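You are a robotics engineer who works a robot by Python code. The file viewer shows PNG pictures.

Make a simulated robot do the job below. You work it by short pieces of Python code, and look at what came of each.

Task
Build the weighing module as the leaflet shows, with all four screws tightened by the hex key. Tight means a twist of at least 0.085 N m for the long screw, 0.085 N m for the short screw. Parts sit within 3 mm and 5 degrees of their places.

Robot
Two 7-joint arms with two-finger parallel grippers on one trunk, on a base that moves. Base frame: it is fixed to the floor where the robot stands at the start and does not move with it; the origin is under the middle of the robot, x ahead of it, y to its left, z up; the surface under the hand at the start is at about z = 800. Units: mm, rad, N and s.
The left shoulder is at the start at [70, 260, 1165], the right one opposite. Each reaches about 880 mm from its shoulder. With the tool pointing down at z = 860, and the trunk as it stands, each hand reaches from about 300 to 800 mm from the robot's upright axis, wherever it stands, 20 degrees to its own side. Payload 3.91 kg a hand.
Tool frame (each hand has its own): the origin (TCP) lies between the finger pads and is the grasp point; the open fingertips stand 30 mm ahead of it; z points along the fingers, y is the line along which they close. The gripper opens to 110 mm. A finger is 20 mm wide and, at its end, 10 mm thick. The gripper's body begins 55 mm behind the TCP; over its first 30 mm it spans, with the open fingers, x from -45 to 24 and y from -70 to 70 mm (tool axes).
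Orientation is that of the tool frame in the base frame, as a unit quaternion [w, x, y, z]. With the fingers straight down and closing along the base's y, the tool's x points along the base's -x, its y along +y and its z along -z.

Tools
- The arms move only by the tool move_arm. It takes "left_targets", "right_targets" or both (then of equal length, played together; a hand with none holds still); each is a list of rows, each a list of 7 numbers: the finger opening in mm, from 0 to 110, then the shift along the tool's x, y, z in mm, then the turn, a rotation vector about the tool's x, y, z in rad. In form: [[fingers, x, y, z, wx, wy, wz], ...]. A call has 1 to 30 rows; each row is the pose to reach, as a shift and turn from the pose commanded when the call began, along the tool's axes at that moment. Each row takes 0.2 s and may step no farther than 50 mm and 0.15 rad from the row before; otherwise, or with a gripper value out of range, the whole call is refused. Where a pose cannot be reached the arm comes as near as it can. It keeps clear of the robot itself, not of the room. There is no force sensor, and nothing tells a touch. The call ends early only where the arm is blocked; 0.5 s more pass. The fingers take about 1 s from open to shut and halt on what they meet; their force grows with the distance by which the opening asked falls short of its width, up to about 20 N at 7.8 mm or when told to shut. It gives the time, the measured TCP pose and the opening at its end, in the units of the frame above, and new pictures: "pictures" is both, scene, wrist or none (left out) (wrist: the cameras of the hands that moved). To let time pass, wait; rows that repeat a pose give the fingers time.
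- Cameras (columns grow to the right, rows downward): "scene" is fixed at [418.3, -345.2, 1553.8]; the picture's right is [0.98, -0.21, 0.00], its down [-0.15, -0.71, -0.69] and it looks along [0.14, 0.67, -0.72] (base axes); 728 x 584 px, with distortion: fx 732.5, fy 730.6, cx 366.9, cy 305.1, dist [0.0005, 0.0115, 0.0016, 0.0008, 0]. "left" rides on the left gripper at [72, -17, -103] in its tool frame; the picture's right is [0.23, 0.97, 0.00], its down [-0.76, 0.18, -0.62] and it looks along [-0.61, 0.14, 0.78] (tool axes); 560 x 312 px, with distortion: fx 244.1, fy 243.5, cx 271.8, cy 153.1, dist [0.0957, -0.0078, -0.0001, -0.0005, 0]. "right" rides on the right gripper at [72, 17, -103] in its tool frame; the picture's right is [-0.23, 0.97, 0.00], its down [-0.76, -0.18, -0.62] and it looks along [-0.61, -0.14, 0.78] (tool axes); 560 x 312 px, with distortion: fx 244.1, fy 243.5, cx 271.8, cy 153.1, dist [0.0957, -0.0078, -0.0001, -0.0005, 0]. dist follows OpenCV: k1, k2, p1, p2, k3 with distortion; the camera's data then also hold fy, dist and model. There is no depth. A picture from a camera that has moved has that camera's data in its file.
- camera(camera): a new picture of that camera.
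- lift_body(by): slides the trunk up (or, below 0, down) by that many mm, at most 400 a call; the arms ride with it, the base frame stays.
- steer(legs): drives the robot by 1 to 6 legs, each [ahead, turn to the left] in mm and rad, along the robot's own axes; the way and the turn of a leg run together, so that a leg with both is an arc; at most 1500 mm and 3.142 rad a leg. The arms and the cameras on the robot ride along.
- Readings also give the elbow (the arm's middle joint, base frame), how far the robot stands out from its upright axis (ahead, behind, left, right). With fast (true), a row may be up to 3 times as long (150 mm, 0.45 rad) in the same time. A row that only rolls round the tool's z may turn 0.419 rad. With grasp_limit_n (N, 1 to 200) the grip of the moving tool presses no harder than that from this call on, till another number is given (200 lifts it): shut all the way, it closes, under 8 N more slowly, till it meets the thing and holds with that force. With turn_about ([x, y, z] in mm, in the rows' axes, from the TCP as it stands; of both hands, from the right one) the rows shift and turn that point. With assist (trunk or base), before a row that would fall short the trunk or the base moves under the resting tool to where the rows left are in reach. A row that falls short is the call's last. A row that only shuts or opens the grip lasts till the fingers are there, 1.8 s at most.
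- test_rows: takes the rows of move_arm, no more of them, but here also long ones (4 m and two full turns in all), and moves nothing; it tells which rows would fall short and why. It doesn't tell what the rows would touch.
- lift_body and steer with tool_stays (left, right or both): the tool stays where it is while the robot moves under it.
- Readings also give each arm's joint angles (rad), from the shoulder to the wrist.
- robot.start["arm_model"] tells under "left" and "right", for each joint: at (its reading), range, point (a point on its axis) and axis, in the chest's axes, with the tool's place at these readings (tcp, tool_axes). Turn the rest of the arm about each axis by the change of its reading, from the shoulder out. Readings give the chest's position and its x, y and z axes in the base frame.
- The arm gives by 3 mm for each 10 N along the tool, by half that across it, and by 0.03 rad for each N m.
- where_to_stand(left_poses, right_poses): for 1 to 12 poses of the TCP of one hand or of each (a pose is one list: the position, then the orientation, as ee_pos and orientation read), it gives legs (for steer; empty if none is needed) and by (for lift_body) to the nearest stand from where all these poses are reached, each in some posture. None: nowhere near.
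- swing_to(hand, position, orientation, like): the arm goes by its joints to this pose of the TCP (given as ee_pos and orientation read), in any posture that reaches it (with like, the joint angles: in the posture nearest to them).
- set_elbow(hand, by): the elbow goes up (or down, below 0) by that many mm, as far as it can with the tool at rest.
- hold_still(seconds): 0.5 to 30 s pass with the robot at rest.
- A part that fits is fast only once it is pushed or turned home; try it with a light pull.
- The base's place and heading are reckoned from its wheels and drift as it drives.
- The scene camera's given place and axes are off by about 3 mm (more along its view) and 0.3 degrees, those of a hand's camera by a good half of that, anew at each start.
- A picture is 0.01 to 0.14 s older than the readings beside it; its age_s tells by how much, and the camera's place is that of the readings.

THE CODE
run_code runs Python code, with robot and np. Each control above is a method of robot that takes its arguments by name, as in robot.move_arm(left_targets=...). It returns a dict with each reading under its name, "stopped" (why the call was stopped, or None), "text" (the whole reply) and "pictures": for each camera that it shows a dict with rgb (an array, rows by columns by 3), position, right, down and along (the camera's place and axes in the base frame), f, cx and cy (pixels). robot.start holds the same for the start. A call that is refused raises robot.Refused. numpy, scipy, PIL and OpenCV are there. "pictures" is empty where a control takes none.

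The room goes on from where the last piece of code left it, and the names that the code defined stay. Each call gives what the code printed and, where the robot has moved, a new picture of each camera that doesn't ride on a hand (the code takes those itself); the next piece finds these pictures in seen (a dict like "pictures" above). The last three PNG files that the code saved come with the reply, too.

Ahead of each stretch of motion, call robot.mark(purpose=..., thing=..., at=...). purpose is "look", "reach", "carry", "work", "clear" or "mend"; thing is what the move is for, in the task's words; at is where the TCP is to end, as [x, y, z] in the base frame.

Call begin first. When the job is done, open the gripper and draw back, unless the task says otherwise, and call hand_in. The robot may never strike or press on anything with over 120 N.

Request:
begin()

```text
The code runs in /workdir/runs/start0.
time: 0.0
left_ee_pos: [392.2, 497.9, 1112.1]
left_orientation: [0.0, 0.0, 1.0, 0.0]
left_gripper_width: 110.1
left_joint angles: [-0.188, 2.292, 0.218, 1.97, -1.225, 0.63, 2.234]
left_elbow: [148.8, 541.2, 1408.3]
right_ee_pos: [455.0, 45.2, 1151.5]
right_orientation: [0.0, 0.0, 1.0, 0.0]
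right_gripper_width: 109.9
right_joint angles: [2.423, -0.134, -1.95, 1.518, -1.093, 0.867, -3.007]
right_elbow: [328.1, -177.9, 1435.5]
trunk travel left (down, up): [-675.0, 265.0]
robot x, y, heading: [0.5, -1.9, 0.003]
stands out: [502.0, 284.0, 623.0, 324.0]
chest position: [1.1, -0.1, 1164.6]
chest axes: [[1.0, 0.0, -0.0001], [0.0, 1.0, -0.0003], [0.0001, 0.0003, 1.0]]
at 0 s; pictures: scene
```

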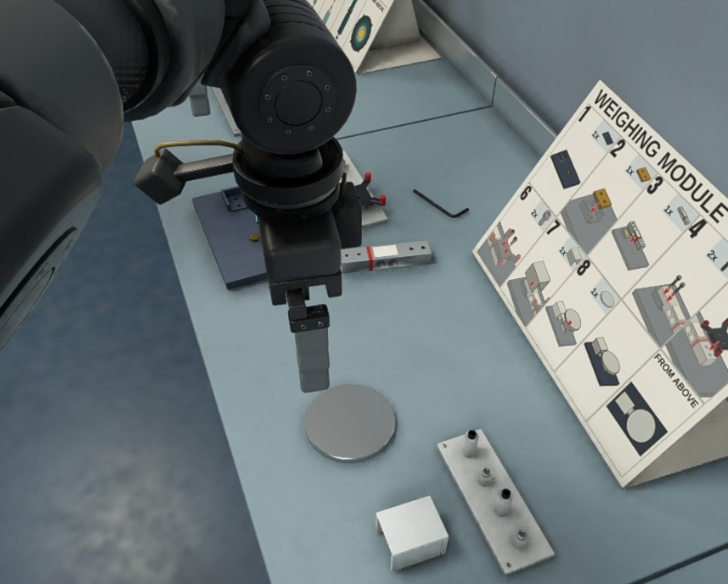

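```python
from PIL import Image
import cv2, json
print(robot.start.keys())
for k,v in robot.start.items():
    if k not in('pictures','text'): print(k, v)
P={}
for c in ['scene','left','right']:
    r=robot.camera(camera=c)
    p=r['pictures'][c]; P[c]=p
    print(c,{k:v for k,v in p.items() if k!='rgb'})
    im=Image.fromarray(p['rgb']); im=im.resize((im.width*2,im.height*2),Image.LANCZOS); im.save(c+'.png')
```

```text
dict_keys(['stopped', 'text', 'time', 'left_ee_pos', 'left_orientation', 'left_gripper_width', 'left_joint angles', 'left_elbow', 'right_ee_pos', 'right_orientation', 'right_gripper_width', 'right_joint angles', 'right_elbow', 'trunk travel left (down, up)', 'robot x, y, heading', 'stands out', 'chest position', 'chest axes', 'pictures', 'arm_model'])
stopped None
time 0.0
left_ee_pos [392.2, 497.9, 1112.1]
left_orientation [0.0, 0.0, 1.0, 0.0]
left_gripper_width 110.1
left_joint angles [-0.188, 2.292, 0.218, 1.97, -1.225, 0.63, 2.234]
left_elbow [148.8, 541.2, 1408.3]
right_ee_pos [455.0, 45.2, 1151.5]
right_orientation [0.0, 0.0, 1.0, 0.0]
right_gripper_width 109.9
right_joint angles [2.423, -0.134, -1.95, 1.518, -1.093, 0.867, -3.007]
right_elbow [328.1, -177.9, 1435.5]
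trunk travel left (down, up) [-675.0, 265.0]
robot x, y, heading [0.5, -1.9, 0.003]
stands out [502.0, 284.0, 623.0, 324.0]
chest position [1.1, -0.1, 1164.6]
chest axes [[1.0, 0.0, -0.0001], [0.0, 1.0, -0.0003], [0.0001, 0.0003, 1.0]]
arm_model {'left': {'at': [-0.18762, 2.29197, 0.21747, 1.97013, -1.22592, 0.62954, 2.23489], 'range': [[-1.15192, 2.96706], [-0.40143, 2.56563], [-2.56563, 2.56563], [0.03491, 2.51327], [-1.46608, 1.46608], [-2.00713, 2.00713], [-3.00197, 3.00197]], 'point': [[69.8, 187.5, 0.1], [69.8, 259.9, 0.1], [83.8, 345.1, 73.8], [147.1, 539.5, 245.0], [363.0, 461.1, 199.8], [391.2, 497.0, 137.2], [391.2, 497.1, 82.2]], 'axis': [[0.0, -1.0, -0.0003], [0.9825, 0.0, -0.1864], [-0.1231, -0.7508, -0.6489], [0.0753, 0.6449, -0.7605], [-0.4981, -0.6364, -0.589], [-0.7875, 0.6163, 0.0], [-0.0001, -0.0002, 1.0]], 'slides': [False, False, False, False, False, False, False], 'tcp': [391.2, 497.1, -52.8], 'tool_axes': [[-1.0, 0.0, -0.0001], [0.0, 1.0, 0.0002], [0.0001, 0.0002, -1.0]]}, 'right': {'at': [2.42339, -0.13456, -1.94918, 1.51913, -1.09223, 0.86725, -3.0079], 'range': [[-1.15192, 2.96706], [-0.40143, 2.56563], [-2.56563, 2.56563], [0.03491, 2.51327], [-1.46608, 1.46608], [-2.00713, 2.00713], [-3.00197, 3.00197]], 'point': [[69.8, -188.1, 0.0], [69.8, -260.4, 0.0], [143.9, -245.2, 84.7], [322.6, -181.2, 272.0], [395.8, 36.5, 226.5], [454.4, 44.4, 176.4], [454.4, 44.4, 121.4]], 'axis': [[0.0, -1.0, -0.0003], [0.7531, 0.0002, -0.658], [0.652, 0.134, 0.7463], [-0.7324, 0.366, 0.5742], [0.641, 0.0862, 0.7627], [-0.1335, 0.991, 0.0001], [0.0002, 0.0002, -1.0]], 'slides': [False, False, False, False, False, False, False], 'tcp': [454.5, 44.4, -13.6], 'tool_axes': [[-1.0, -0.0001, -0.0002], [-0.0001, 1.0, 0.0002], [0.0002, 0.0002, -1.0]]}}
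scene {'position': array([ 418.3, -345.2, 1553.8]), 'right': array([ 0.9777, -0.21  ,  0.    ]), 'down': array([-0.1521, -0.7081, -0.6896]), 'along': array([ 0.1448,  0.6742, -0.7242]), 'f': 732.5, 'cx': 366.9, 'cy': 305.1, 'fy': 730.6, 'dist': array([0.0005, 0.0115, 0.0016, 0.0008, 0.    ]), 'model': 'radial', 'age_s': 0.059}
left {'position': array([ 318.3,  481.3, 1215. ]), 'right': array([-0.2271,  0.9738,  0.001 ]), 'down': array([0.7617, 0.1771, 0.6232]), 'along': array([ 0.6068,  0.1423, -0.782 ]), 'f': 244.1, 'cx': 271.8, 'cy': 153.1, 'fy': 243.5, 'dist': array([ 0.0957, -0.0078, -0.0001, -0.0005,  0.    ]), 'model': 'radial', 'age_s': 0.033}
right {'position': array([ 381.8,   62.9, 1255. ]), 'right': array([ 0.2286,  0.9735, -0.002 ]), 'down': array([ 0.7606, -0.1773,  0.6246]), 'along': array([ 0.6077, -0.1444, -0.781 ]), 'f': 244.1, 'cx': 271.8, 'cy': 153.1, 'fy': 243.5, 'dist': array([ 0.0957, -0.0078, -0.0001, -0.0005,  0.    ]), 'model': 'radial', 'age_s': 0.043}
at 0 s; pictures: scene.png, left.png, right.png
```

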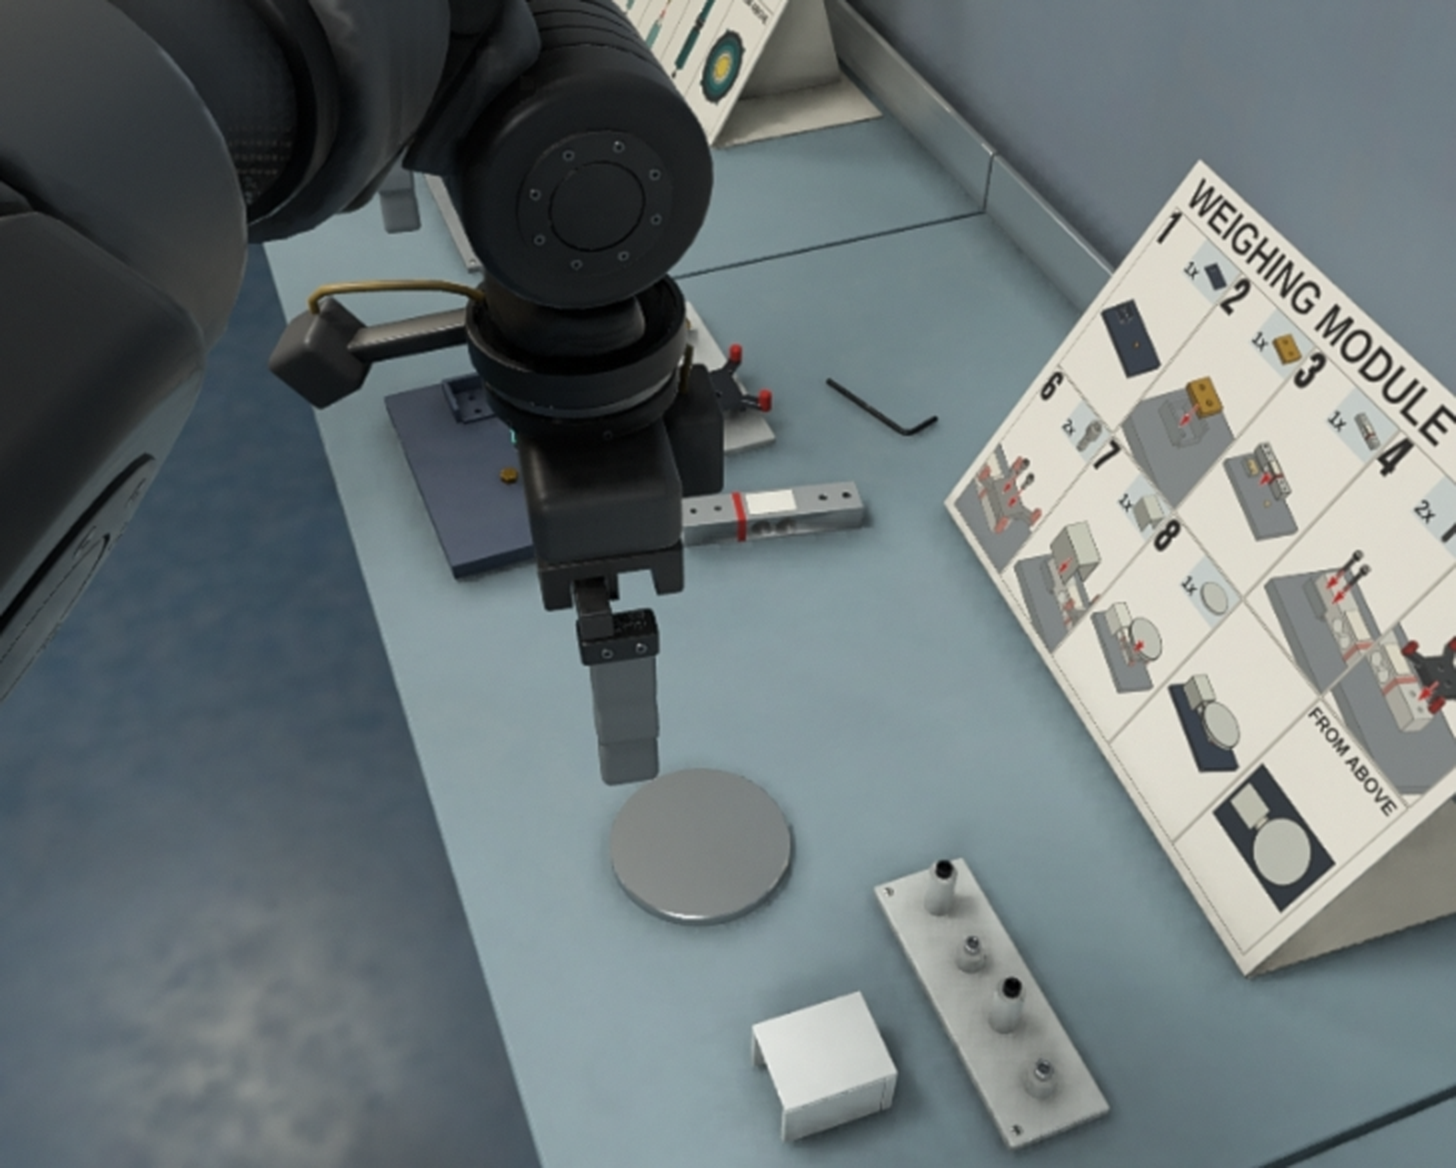

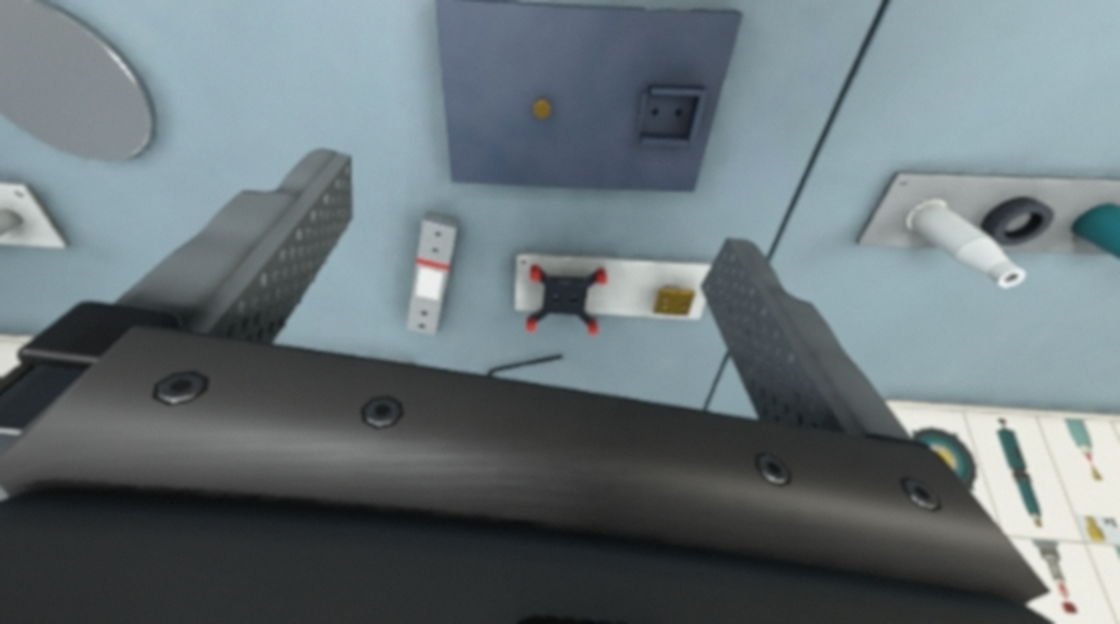

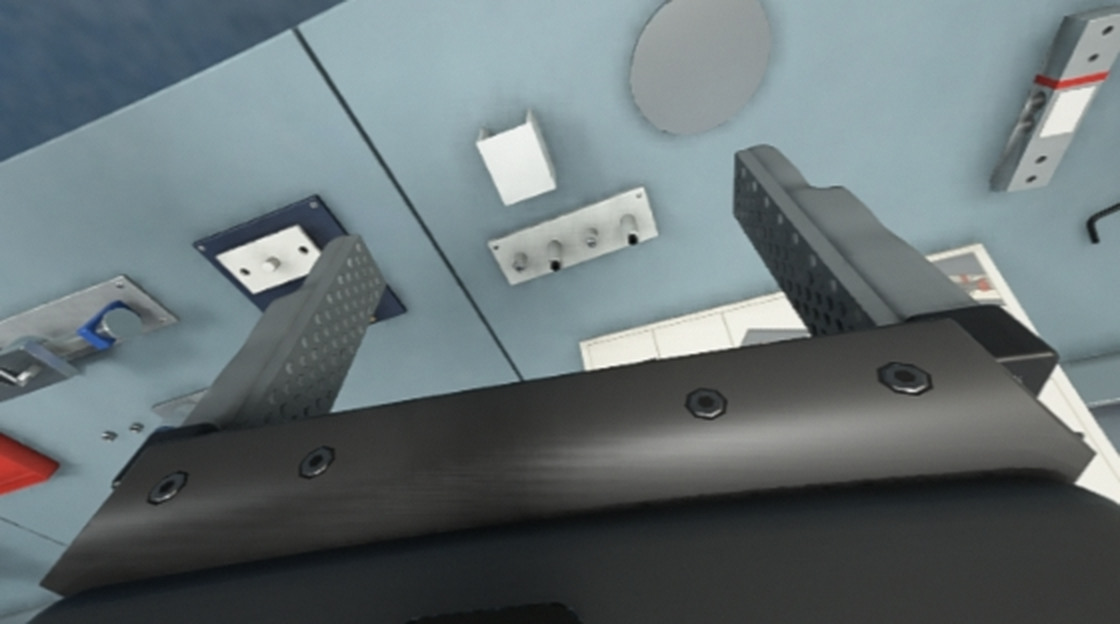

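```python
rgb=P['scene']['rgb']
def crop(p,x0,y0,x1,y1,s,name):
    a=p['rgb'] if isinstance(p,dict) else p
    im=Image.fromarray(a[y0:y1,x0:x1]).resize(((x1-x0)*s,(y1-y0)*s),Image.BICUBIC); im.save(name)
# leaflet corners: top-left (600,80), bottom-left (472,252), bottom-right(625,487), top-right unknown
def ray(p,u,v):
    K=np.array([[p['f'],0,p['cx']],[0,p['fy'],p['cy']],[0,0,1]])
    x=cv2.undistortPoints(np.array([[[u,v]]],float),K,np.array(p['dist']))[0,0]
    d=x[0]*p['right']+x[1]*p['down']+p['along']
    return d/np.linalg.norm(d)
def onz(p,u,v,z):
    d=ray(p,u,v); o=p['position']; return o+d*(z-o[2])/d[2]
def proj(p,X):
    X=np.atleast_2d(np.array(X,float))-p['position']
    c=np.stack([X@p['right'],X@p['down'],X@p['along']],1)
    K=np.array([[p['f'],0,p['cx']],[0,p['fy'],p['cy']],[0,0,1]])
    return cv2.projectPoints(c,np.zeros(3),np.zeros(3),K,np.array(p['dist']))[0][:,0]
def tri(obs):
    A=np.zeros((3,3));b=np.zeros(3)
    for p,u,v in obs:
        d=ray(p,u,v);M=np.eye(3)-np.outer(d,d);A+=M;b+=M@p['position']
    X=np.linalg.solve(A,b)
    return X,[np.round(proj(p,X)[0]-[u,v],1) for p,u,v in obs]
S=P['scene']
BL=onz(S,472.5,252,800);BR=onz(S,625,487,800)
print(BL,BR)
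e=(BR-BL)/np.linalg.norm(BR-BL)
d=ray(S,600,80); t=((BL-S['position'])@e)/(d@e); TL=S['position']+t*d; print(TL)
up=TL-BL;H=np.linalg.norm(up);W=np.linalg.norm(BR-BL);print(W,H)
sc=4
uu,vv=np.meshgrid(np.arange(int(W*sc))/sc,np.arange(int(H*sc))/sc)
X=TL+uu[...,None]*e-vv[...,None]*up/H
m=proj(S,X.reshape(-1,3)).reshape(*uu.shape,2).astype(np.float32)
out=cv2.remap(rgb,m[...,0],m[...,1],cv2.INTER_CUBIC)
Image.fromarray(out).save('leaf.png')
crop(S,470,80,728,330,5,'a.png');crop(S,520,260,728,490,5,'b.png')
```

```text
[750.19990381 432.50026443 800.        ] [797.79179651  12.27137585 800.        ]
[ 902.16907224  449.71112392 1061.39628476]
422.91524805923285 302.85121681399085
at 0 s; pictures: leaf.png, a.png, b.png
```

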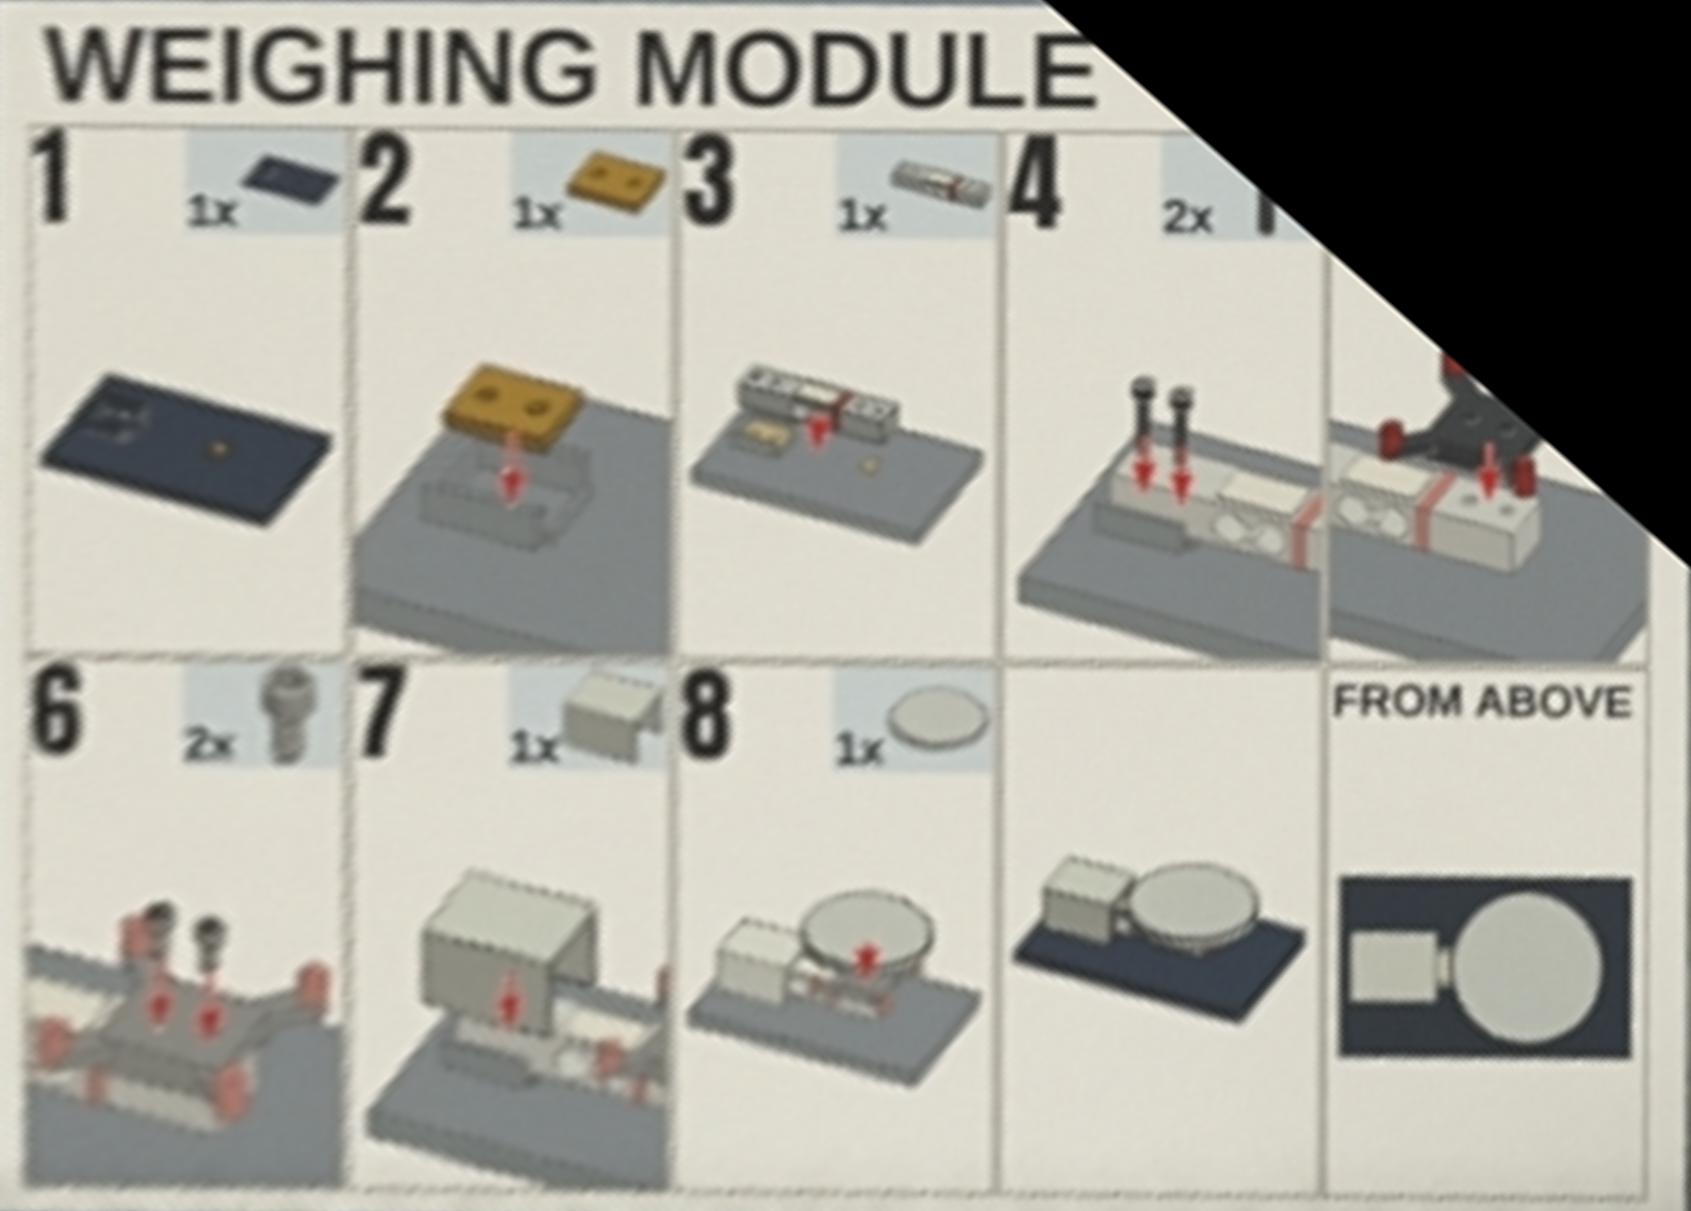

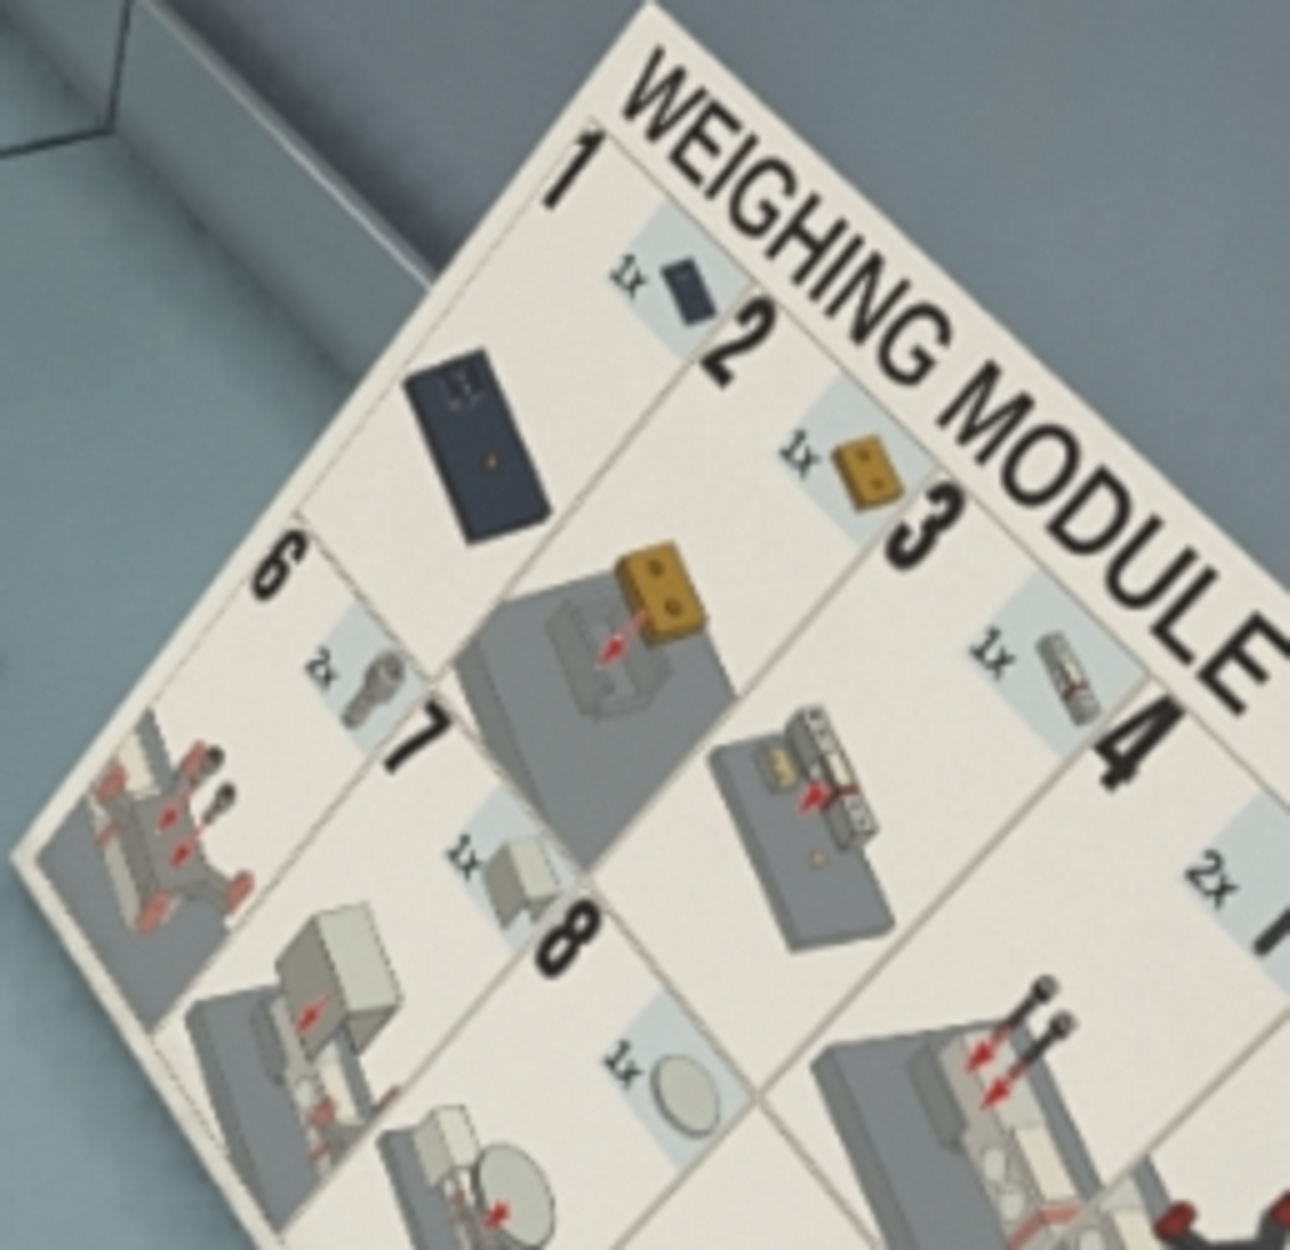

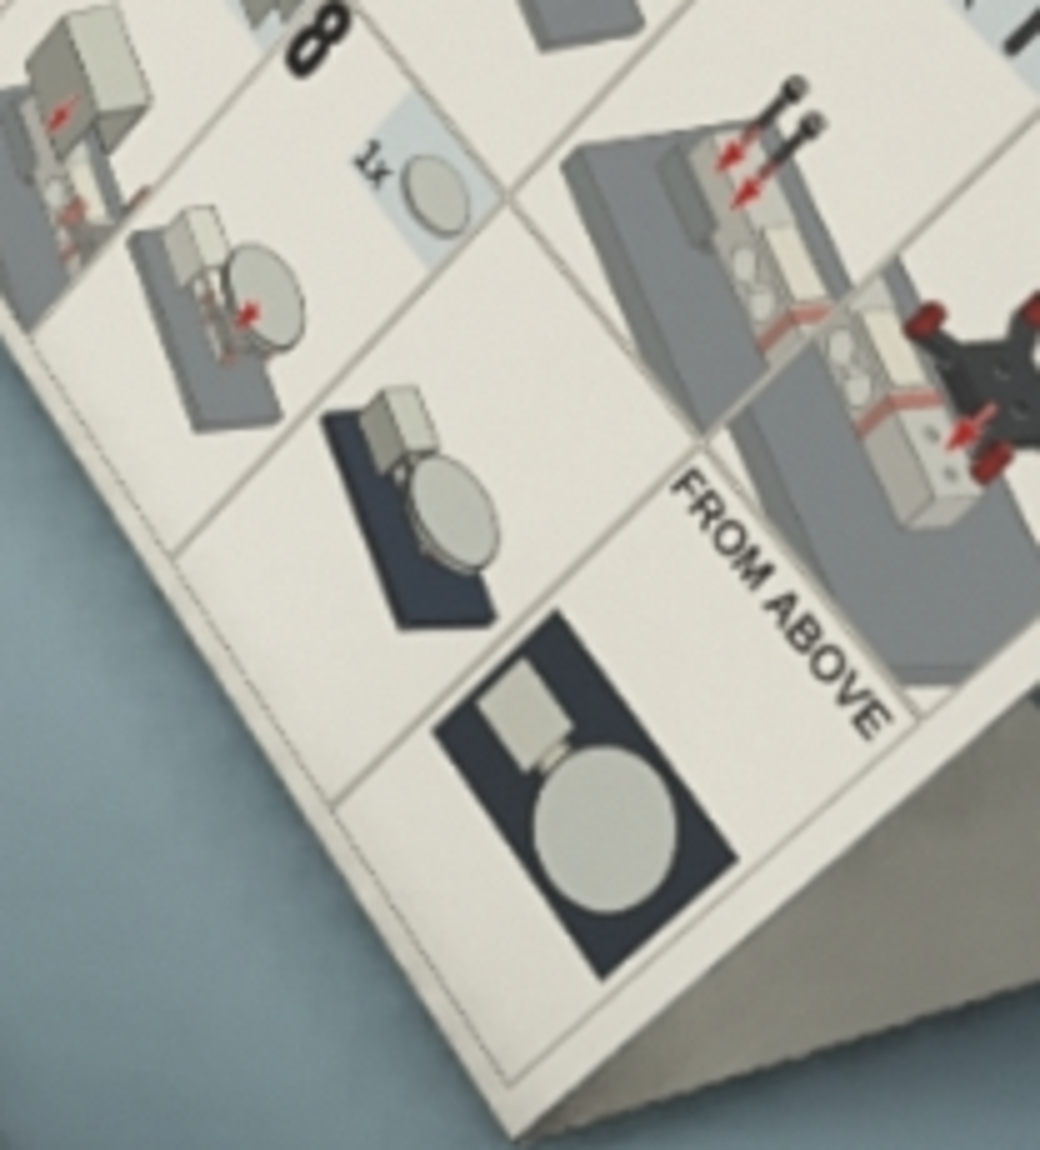

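```python
from PIL import ImageDraw
def ortho(p,x0,x1,y0,y1,z,s,name=None,grid=20):
    # image: up = +x, left=+y
    W=int((y1-y0)*s);H=int((x1-x0)*s)
    yy,xx=np.meshgrid(y1-(np.arange(W)+.5)/s,x1-(np.arange(H)+.5)/s)
    X=np.stack([xx,yy,np.full_like(xx,z)],-1).reshape(-1,3)-p['position']
    c=np.stack([X@p['right'],X@p['down'],X@p['along']],1)
    a=c[:,0]/c[:,2];b=c[:,1]/c[:,2];r2=a*a+b*b;k1,k2,p1,p2,k3=p['dist']
    f=1+k1*r2+k2*r2*r2
    u=p['f']*(a*f+2*p1*a*b+p2*(r2+2*a*a))+p['cx'];v=p['fy']*(b*f+p1*(r2+2*b*b)+2*p2*a*b)+p['cy']
    u[(c[:,2]<=0)|(r2>4)]=-10
    o=cv2.remap(p['rgb'],u.reshape(H,W).astype(np.float32),v.reshape(H,W).astype(np.float32),cv2.INTER_CUBIC)
    im=Image.fromarray(o);d=ImageDraw.Draw(im,'RGBA')
    if grid:
        for x in np.arange(np.ceil(x0/grid)*grid,x1,grid):
            r=(x1-x)*s; d.line([(0,r),(W,r)],fill=(255,255,0,60)); d.text((2,r-11),'%d'%x,fill=(255,255,0,255))
        for y in np.arange(np.ceil(y0/grid)*grid,y1,grid):
            cc=(y1-y)*s; d.line([(cc,0),(cc,H)],fill=(255,255,0,60)); d.text((cc+2,2),'%d'%y,fill=(255,255,0,255))
    if name: im.save(name)
    return im
ortho(P['scene'],350,820,-150,800,800,1.6,'a.png',50)
ortho(P['left'],350,820,150,800,800,2,'b.png',50)
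ortho(P['right'],350,820,-150,600,800,2,'c.png',50)
```

```text
at 0 s; pictures: a.png, b.png, c.png
```

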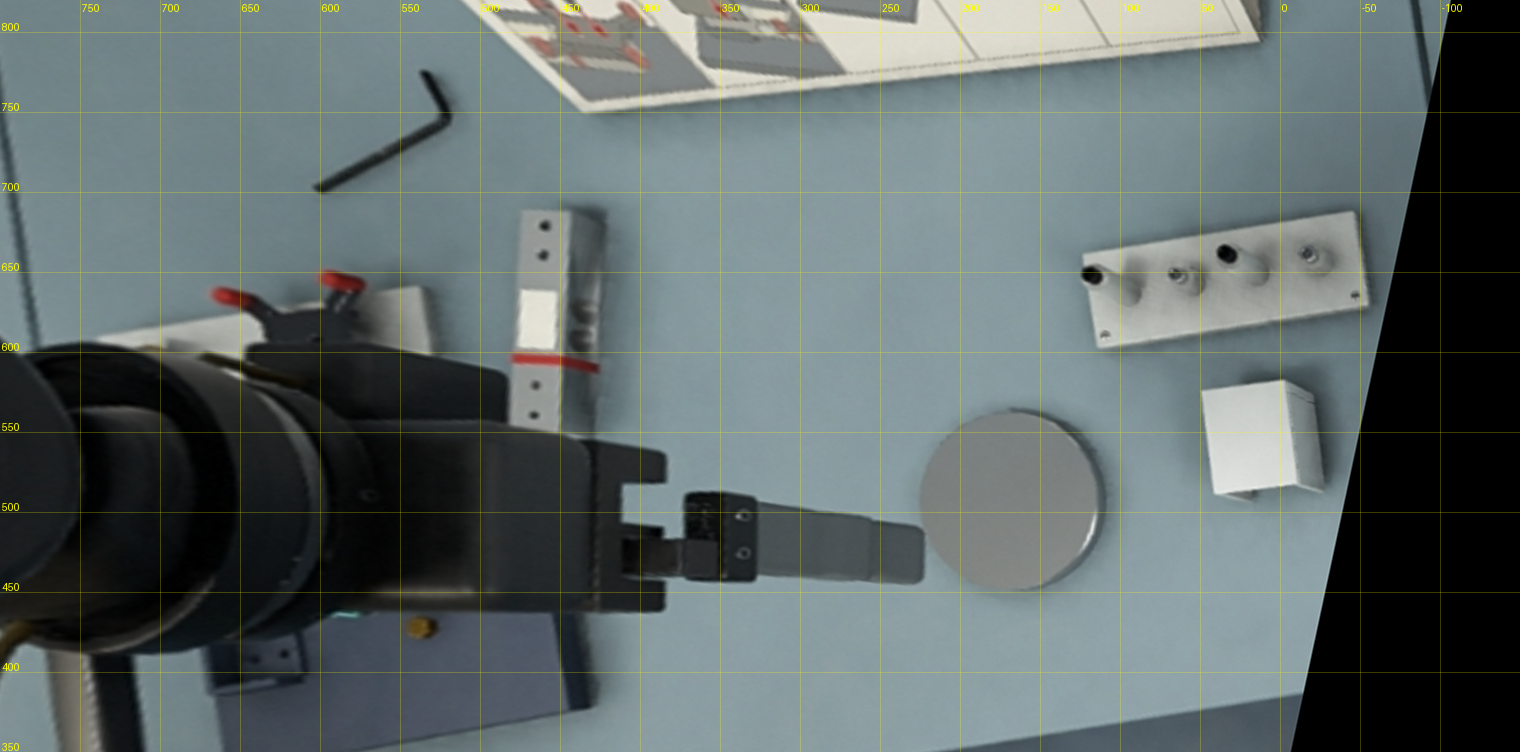

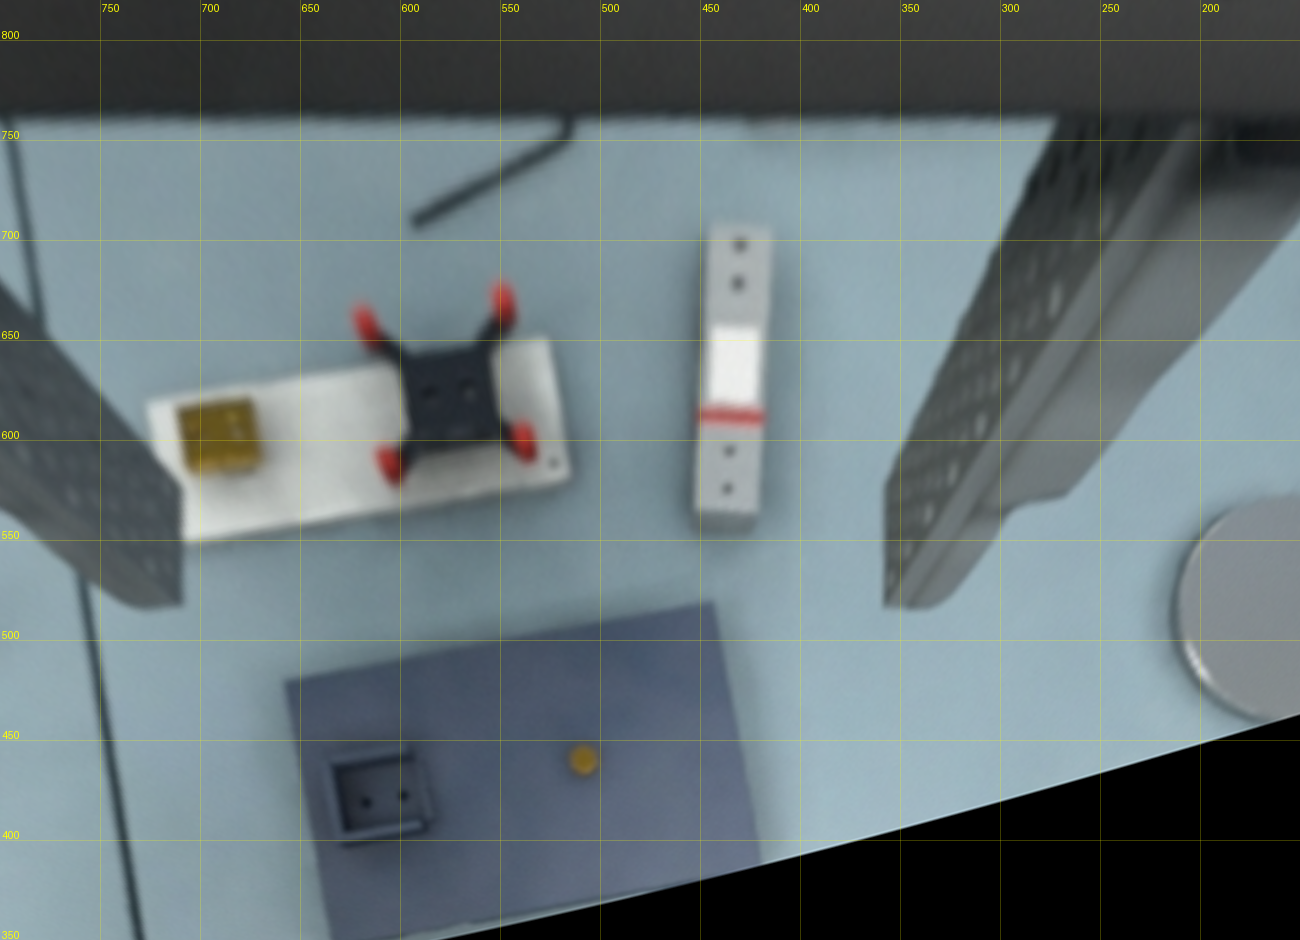

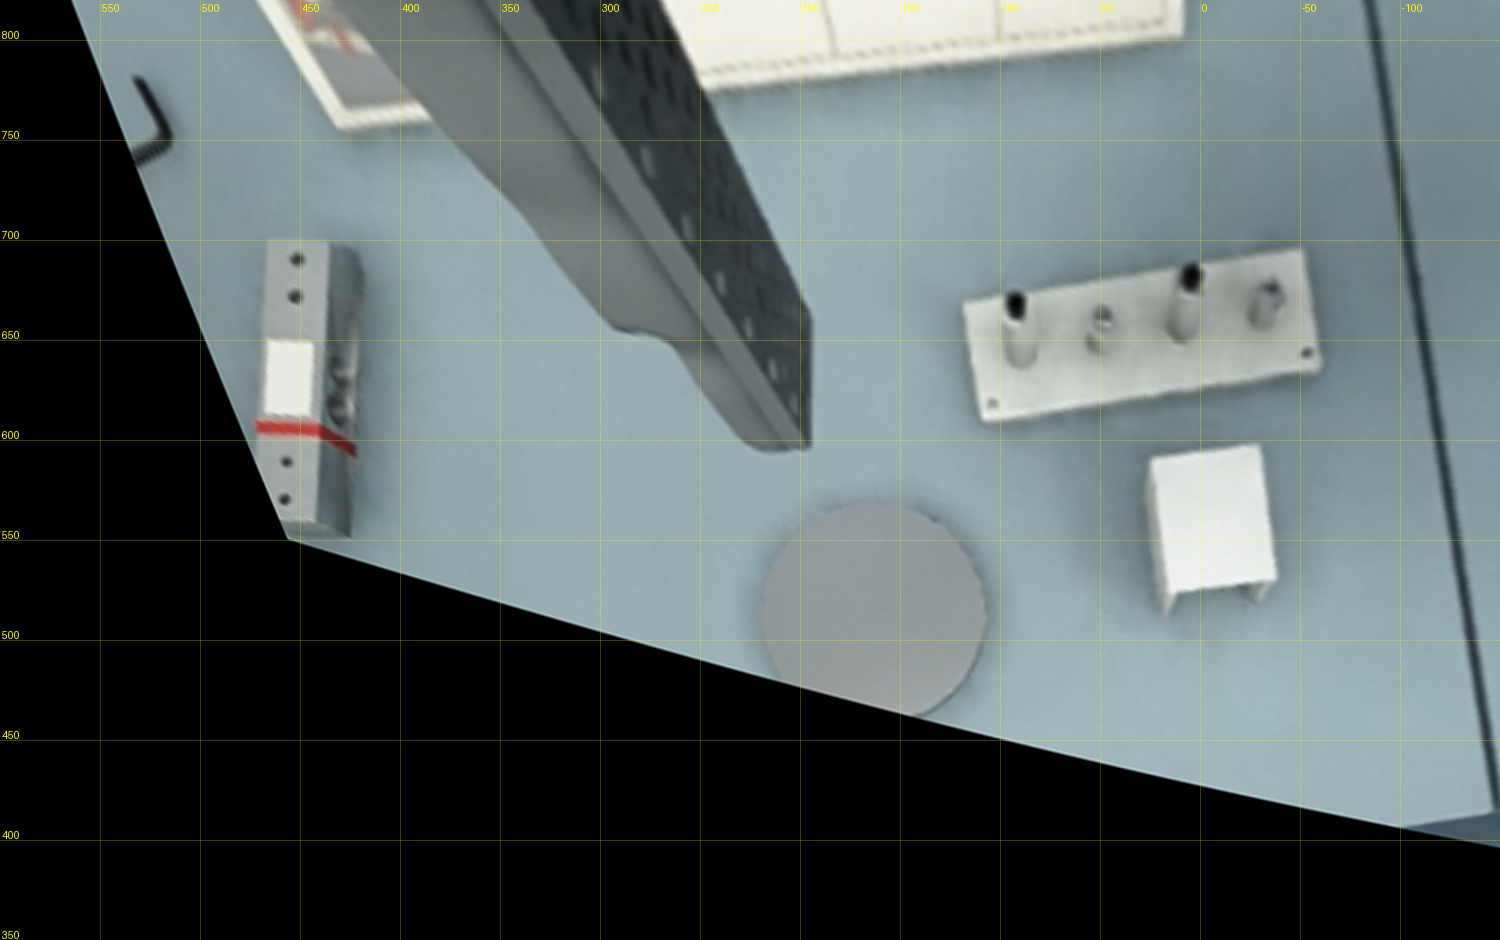

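```python
from scipy.spatial.transform import Rotation as Rot
from scipy.optimize import least_squares
np.set_printoptions(precision=2,suppress=True,linewidth=160)
L=P['left'];Rr=P['right']
def o2px(p,cx,cy,x1,y1,s,z=800):
    return proj(p,[x1-cy/s,y1-cx/s,z])[0]
def T3(*obs):
    o=[]
    for n,cx,cy in obs:
        p,y1,s={'s':(S,800,1.6),'l':(L,800,2),'r':(Rr,600,2)}[n]
        o.append((p,*o2px(p,cx,cy,820,y1,s)))
    return tri(o)
print('lc hole far',T3(('l',740,245),('r',297,259)),T3(('s',545,226),('l',740,245),('r',297,259)))
print('lc hole near',T3(('l',728,488),('r',285,499)),T3(('s',534,415),('l',728,488),('r',285,499)))
print('key short tip',T3(('s',425,72),('r',137,77)))
print('key long tip',T3(('s',316,189),('l',414,222)))
print('stop',T3(('s',422,626),('l',584,759)))
print('pan c',T3(('s',1010,500),('r',873,613)))
AM=robot.start['arm_model']
def fk(h,q):
    m=AM[h];R=np.eye(3);t=np.zeros(3);pts=[]
    for i in range(7):
        p=np.array(m['point'][i]);a=np.array(m['axis'][i]);a=a/np.linalg.norm(a)
        pts.append(R@p+t)
        Ri=Rot.from_rotvec(a*(q[i]-m['at'][i])).as_matrix()
        t=t+R@(p-Ri@p);R=R@Ri
    return R@np.array(m['tcp'])+t,R@np.array(m['tool_axes']).T,np.array(pts)
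def Rdown(psi):
    c,s=np.cos(np.radians(psi)),np.sin(np.radians(psi))
    return np.array([[-c,-s,0],[-s,c,0],[0,0,-1]]).T
def Rz(d): return Rot.from_euler('z',d,degrees=True).as_matrix()
def ik(h,p,R,q0=None,w=3):
    m=AM[h];lo,hi=np.array(m['range']).T
    q0=np.clip(np.array(m['at']) if q0 is None else q0,lo+1e-3,hi-1e-3)
    def f(q):
        a,b,_=fk(h,q)
        return np.r_[a-p,300*Rot.from_matrix(b@R.T).as_rotvec(),w*((q-(lo+hi)/2)/((hi-lo)/2))**5*.3]
    r=least_squares(f,q0,bounds=(lo,hi),max_nfev=60)
    return r.x,np.linalg.norm(r.fun[:6])
for h in AM:
    print(h,fk(h,np.zeros(7))[0],fk(h,np.zeros(7))[2])
```

```text
lc hole far (array([676.04, 432.73, 822.5 ]), [array([ 0. , -0.3]), array([0.1, 0.4])]) (array([672.45, 432.06, 825.36]), [array([ 1.6, -0.1]), array([-0.5, -0.8]), array([ 1.8, -0.8])])
lc hole near (array([561.7 , 438.38, 822.27]), [array([-0. , -0.2]), array([0. , 0.3])]) (array([558.59, 437.8 , 825.56]), [array([2. , 0.2]), array([-0.5, -0.8]), array([ 2.7, -1.6])])
key short tip (array([766.89, 514.39, 816.87]), [array([-0. ,  0.1]), array([0.1, 0.1])])
key long tip (array([698.36, 589.85, 810.63]), [array([ 0.2, -0.3]), array([-0.1, -0.2])])
stop (array([430.35, 505.69, 827.22]), [array([ 1.2, -0.7]), array([-0. , -1.5])])
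pan c (array([507.34, 159.36, 815.22]), [array([ 1.2, -0.9]), array([-0.5, -1.1])])
left [  69.8   260.21 -877.78] [[  69.8   187.5     0.1 ]
 [  69.8   259.9     0.1 ]
 [  69.84  259.99 -113.42]
 [ 100.89  260.12 -378.26]
 [  69.88  260.12 -610.3 ]
 [  69.86  260.23 -687.78]
 [  69.8   260.19 -742.78]]
right [  69.8  -260.13 -878.05] [[  69.8  -188.1     0.  ]
 [  69.81 -260.4    -0.04]
 [  69.75 -260.38 -113.6 ]
 [ 100.7  -260.35 -378.46]
 [  69.73 -260.2  -610.55]
 [  69.71 -260.17 -688.05]
 [  69.72 -260.15 -743.05]]
at 0 s; pictures: none, as the robot has not moved
```

```python
for h in AM:
    a,b,c=fk(h,np.zeros(7));print(h,'tool axes at zero',b.T)
    m=AM[h]
def tochest(stand,p,R,cz=1165):
    x,y,hd=stand; M=Rz(hd)
    return M.T@(np.array(p,float)-[x,y,cz]),M.T@R
def manifold(h,p,n=14):
    m=AM[h];lo,hi=np.array(m['range']).T;rng=np.random.default_rng(0);out=[]
    for i in range(n):
        q0=rng.uniform(lo,hi)[:6]
        def f(q):
            a,b,_=fk(h,np.r_[q,0]);return np.r_[a-p,300*(b[:,2]-[0,0,-1])]
        r=least_squares(f,q0,bounds=(lo[:6]+.05,hi[:6]-.05),max_nfev=40)
        if np.linalg.norm(r.fun)<1:
            a,b,pts=fk(h,np.r_[r.x,0]);out.append((np.degrees(np.arctan2(-b[1,0],-b[0,0]))%360,r.x,pts[3]))
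    return sorted(out,key=lambda t:t[0])
import time
t=time.time()
stand=(-30,335,40)
for h,n,p in [('right','key',(715,582,832)),('right','spacer',(595,690,845)),('right','pocket',(415,610,860)),('right','rack',(655,10,870)),('right','pan',(505,163,835)),('left','pocket',(415,610,930))]:
    pc,_=tochest(stand,p,np.eye(3))
    o=manifold(h,pc)
    print(h,n)
    for a,q,e in o[::max(1,len(o)//4)]: print('   psi(j7=0) world %.0f'%((a+stand[2])%360),q,e)
print(time.time()-t)
```

```text
left tool axes at zero [[-1.  0. -0.]
 [ 0.  1.  0.]
 [ 0.  0. -1.]]
right tool axes at zero [[-1. -0. -0.]
 [-0.  1.  0.]
 [ 0.  0. -1.]]
Traceback (most recent call last):
  File "code5", line 23, in <module>
    o=manifold(h,pc)
  File "code5", line 14, in manifold
    r=least_squares(f,q0,bounds=(lo[:6]+.05,hi[:6]-.05),max_nfev=40)
ValueError: Initial guess is outside of provided bounds
at 0 s; pictures: none, as the robot has not moved
```

```python
def manifold(h,p,n=14):
    m=AM[h];lo,hi=np.array(m['range']).T;rng=np.random.default_rng(0);out=[]
    for i in range(n):
        q0=rng.uniform(lo+.1,hi-.1)[:6]
        def f(q):
            a,b,_=fk(h,np.r_[q,0]);return np.r_[a-p,300*(b[:,2]-[0,0,-1])]
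        r=least_squares(f,q0,bounds=(lo[:6]+.05,hi[:6]-.05),max_nfev=40)
        if np.linalg.norm(r.fun)<1:
            a,b,pts=fk(h,np.r_[r.x,0]);out.append((np.degrees(np.arctan2(-b[1,0],-b[0,0]))%360,r.x,pts[3]))
    return sorted(out,key=lambda t:t[0])
t=time.time()
stand=(-30,335,40)
for h,n,p in [('right','key',(715,582,832)),('right','spacer',(595,690,845)),('right','pocket',(415,610,860)),('right','rack',(655,10,870)),('right','pan',(505,163,835)),('left','pocket',(415,610,930))]:
    pc,_=tochest(stand,p,np.eye(3))
    o=manifold(h,pc,20)
    print(h,n,pc)
    for a,q,e in o: print('   psi(j7=0) world %.0f'%((a+stand[2])%360),q,e)
print(time.time()-t)
```

```text
right key [ 729.47 -289.66 -333.  ]
   psi(j7=0) world 3 [ 1.32 -0.03  0.11  0.11  0.66 -1.38] [ 443.92 -251.69  -64.29]
   psi(j7=0) world 3 [ 1.32 -0.03  0.11  0.1   0.66 -1.38] [ 444.18 -252.01  -62.8 ]
   psi(j7=0) world 31 [ 1.09  0.03 -0.    0.6   0.13 -1.69] [ 419.35 -271.56 -147.88]
   psi(j7=0) world 38 [ 1.09  0.04  0.02  0.6  -0.02 -1.69] [ 418.6  -276.55 -149.18]
right spacer [ 706.97 -129.8  -320.  ]
   psi(j7=0) world 57 [ 1.03 -0.17 -0.07  0.75 -0.11 -1.79] [ 404.91 -194.   -165.75]
   psi(j7=0) world 99 [ 1.35 -0.1  -0.19  0.09 -0.91 -1.36] [ 443.2  -216.76  -53.34]
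   psi(j7=0) world 3 [ 1.28 -0.29  0.01  0.2   0.92 -1.45] [ 426.02 -151.3   -73.37]
right pocket [ 517.66  -75.38 -305.  ]
   psi(j7=0) world 210 [ 1.58  0.17 -1.73  1.58 -1.41  0.01] [ 447.83 -296.     -1.17]
   psi(j7=0) world 210 [ 1.58  0.17 -1.73  1.58 -1.41  0.01] [ 447.83 -295.98   -1.04]
   psi(j7=0) world 212 [ 1.64  0.16 -1.83  1.6  -1.32  0.06] [ 447.71 -292.62   17.89]
   psi(j7=0) world 212 [ 1.65  0.16 -1.85  1.6  -1.3   0.07] [ 447.57 -291.62   22.13]
   psi(j7=0) world 221 [ 1.87  0.06 -2.24  1.67 -0.9   0.24] [ 437.88 -258.38   93.21]
right rack [ 315.83 -689.27 -295.  ]
   psi(j7=0) world 126 [ 0.74  1.61 -0.9   1.54 -1.42  0.04] [  89.26 -639.52    7.17]
   psi(j7=0) world 126 [ 0.74  1.61 -0.9   1.54 -1.42  0.04] [  89.26 -639.52    7.19]
   psi(j7=0) world 127 [ 0.41  1.63 -0.61  1.54 -1.37  0.06] [  90.48 -639.19   15.74]
   psi(j7=0) world 130 [ 0.01  1.73 -0.37  1.58 -1.21  0.15] [  98.31 -635.97   47.84]
   psi(j7=0) world 133 [-0.1   1.79 -0.36  1.6  -1.11  0.2 ] [ 105.46 -632.48   66.61]
   psi(j7=0) world 136 [-0.22  1.87 -0.39  1.62 -0.94  0.27] [ 119.71 -624.98   93.49]
   psi(j7=0) world 155 [ 2.54  0.92  2.49  1.69 -0.19  0.41] [ 212.29 -572.41  162.83]
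   psi(j7=0) world 177 [-1.06  2.51 -1.02  1.66  0.68  0.34] [ 331.36 -504.06  127.92]
   psi(j7=0) world 184 [1.91 0.56 1.98 1.62 0.97 0.26] [ 361.61 -486.16   89.72]
   psi(j7=0) world 186 [1.86 0.55 1.93 1.61 1.05 0.22] [ 368.9  -481.65   75.91]
   psi(j7=0) world 188 [1.8  0.53 1.89 1.59 1.13 0.19] [ 374.93 -477.78   61.79]
   psi(j7=0) world 190 [1.72 0.51 1.81 1.57 1.26 0.13] [ 382.23 -472.77   38.21]
   psi(j7=0) world 191 [1.7  0.51 1.8  1.57 1.28 0.12] [ 383.18 -472.07   34.14]
right pan [ 299.27 -475.65 -330.  ]
   psi(j7=0) world 176 [ 1.14  1.47 -1.38  2.29 -1.42 -0.19] [ 133.23 -634.06  -22.82]
   psi(j7=0) world 176 [ 1.55  1.47 -1.83  2.29 -1.36 -0.19] [ 136.81 -634.01   -9.56]
   psi(j7=0) world 176 [ 1.62  1.47 -1.92  2.29 -1.35 -0.19] [ 137.56 -633.93   -7.02]
   psi(j7=0) world 176 [ 1.88  1.45 -2.21  2.29 -1.3  -0.19] [ 140.87 -633.37    3.43]
   psi(j7=0) world 176 [-1.03  1.72  0.65  2.29 -1.23 -0.19] [ 145.88 -631.97   17.42]
   psi(j7=0) world 176 [-0.7   2.06 -0.06  2.3  -0.71 -0.18] [ 205.54 -595.96  114.55]
   psi(j7=0) world 177 [-0.87  2.51 -0.44  2.3  -0.02 -0.18] [ 314.57 -495.53  170.12]
   psi(j7=0) world 177 [ 2.11  0.4   2.48  2.3   0.39 -0.18] [ 375.51 -425.75  152.9 ]
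   psi(j7=0) world 177 [ 1.91  0.21  2.24  2.3   0.79 -0.18] [ 420.74 -363.13  102.29]
   psi(j7=0) world 177 [ 1.88  0.19  2.21  2.3   0.84 -0.18] [ 424.66 -356.78   94.65]
   psi(j7=0) world 178 [ 1.73  0.1   2.04  2.29  1.1  -0.19] [ 441.   -325.59   46.2 ]
   psi(j7=0) world 178 [ 1.64  0.06  1.94  2.29  1.24 -0.19] [ 445.67 -311.94   15.62]
   psi(j7=0) world 178 [ 1.56  0.03  1.85  2.29  1.36 -0.19] [ 446.95 -302.94  -11.28]
left pocket [ 517.66  -75.38 -235.  ]
   psi(j7=0) world 219 [ 1.9  -0.26 -2.04  1.29 -1.12  0.45] [413.2  134.29 102.28]
   psi(j7=0) world 224 [ 1.83 -0.25 -1.91  1.24 -1.27  0.36] [420.71 139.66  80.98]
   psi(j7=0) world 227 [ 1.78 -0.24 -1.83  1.21 -1.35  0.3 ] [424.05 141.64  68.38]
   psi(j7=0) world 227 [ 1.78 -0.24 -1.83  1.21 -1.35  0.3 ] [424.12 141.68  68.08]
   psi(j7=0) world 228 [ 1.76 -0.24 -1.79  1.2  -1.39  0.27] [425.51 142.36  61.73]
   psi(j7=0) world 228 [ 1.75 -0.23 -1.78  1.19 -1.4   0.26] [425.9  142.53  59.73]
2.3814735412597656
at 0 s; pictures: none, as the robot has not moved
```

```python
def show(r):
    for k in ['stopped','time','left_ee_pos','left_orientation','left_gripper_width','left_joint angles','right_ee_pos','right_orientation','right_gripper_width','right_joint angles','robot x, y, heading','chest position','stands out']:
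        if k in r: print(k,r[k])
robot.mark(purpose='reach',thing='spacer',at=[-130,760,1151])
r=robot.steer(legs=[[-60,0.5],[0,1.1],[320,0]])
show(r)
```

```text
stopped None
time 6.5
left_ee_pos [-565.4, 691.7, 1113.0]
left_orientation [-0.001, 0.711, -0.703, -0.001]
left_gripper_width 110.1
left_joint angles [-0.187, 2.292, 0.216, 1.97, -1.227, 0.63, 2.234]
right_ee_pos [-114.4, 761.9, 1151.8]
right_orientation [-0.001, 0.712, -0.702, -0.001]
right_gripper_width 109.9
right_joint angles [2.424, -0.134, -1.95, 1.52, -1.093, 0.867, -3.007]
robot x, y, heading [-63.9, 308.9, 1.583]
chest position [-63.4, 308.0, 1165.9]
stands out [500.0, 284.0, 623.0, 324.0]
at 6 s; pictures: scene
```

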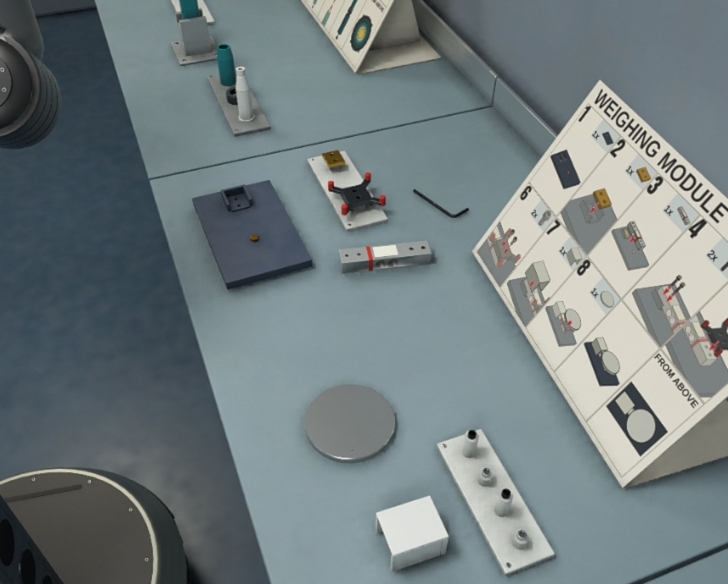

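```python
def snap(c,n=4):
    ps=[robot.camera(camera=c)['pictures'][c] for i in range(n)]
    p=dict(ps[-1]);p['f32']=np.mean([q['rgb'].astype(np.float32) for q in ps],0);p['rgb']=np.clip(p['f32']+.5,0,255).astype(np.uint8)
    p['sd']=np.std([q['rgb'].astype(float) for q in ps],0).mean()
    return p
S1=snap('scene',6);print(S1['sd'],S1['position'])
crop(S1,180,140,480,300,5,'a.png');crop(S1,290,370,570,584,5,'b.png')
for z in (150,200,250,300,350):
    pts=np.array([onz(S1,u,v,z) for u,v in [(0,481),(30,471),(70,469),(110,479),(140,503),(157,535),(160,575)]])
    print(z,np.linalg.norm(pts[:,:2]-[-63.9,308.9],axis=1))
    pts=np.array([onz(S1,u,v,z) for u,v in [(170,515),(183,545),(187,575)]])
    print('   outer',np.linalg.norm(pts[:,:2]-[-63.9,308.9],axis=1))
print(onz(S1,270,583,800),onz(S1,148,178,800))
```

```text
0.6630795641392312 [ 418.3 -345.2 1553.8]
150 [329.67 324.55 307.   285.08 258.74 236.23 214.91]
   outer [279.38 271.18 265.53]
200 [290.1  287.25 274.97 261.45 245.68 233.95 223.15]
   outer [273.04 272.74 273.18]
250 [250.79 250.69 244.63 240.66 236.26 235.22 234.  ]
   outer [269.9  276.98 282.84]
300 [211.89 215.22 216.65 223.51 230.92 239.99 247.11]
   outer [270.05 283.78 294.3 ]
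350 [173.67 181.5  192.1  210.89 229.95 248.05 262.15]
   outer [273.5  292.95 307.37]
[386.02 -14.02 800.  ] [267.05 728.65 800.  ]
at 6 s; pictures: a.png, b.png
```

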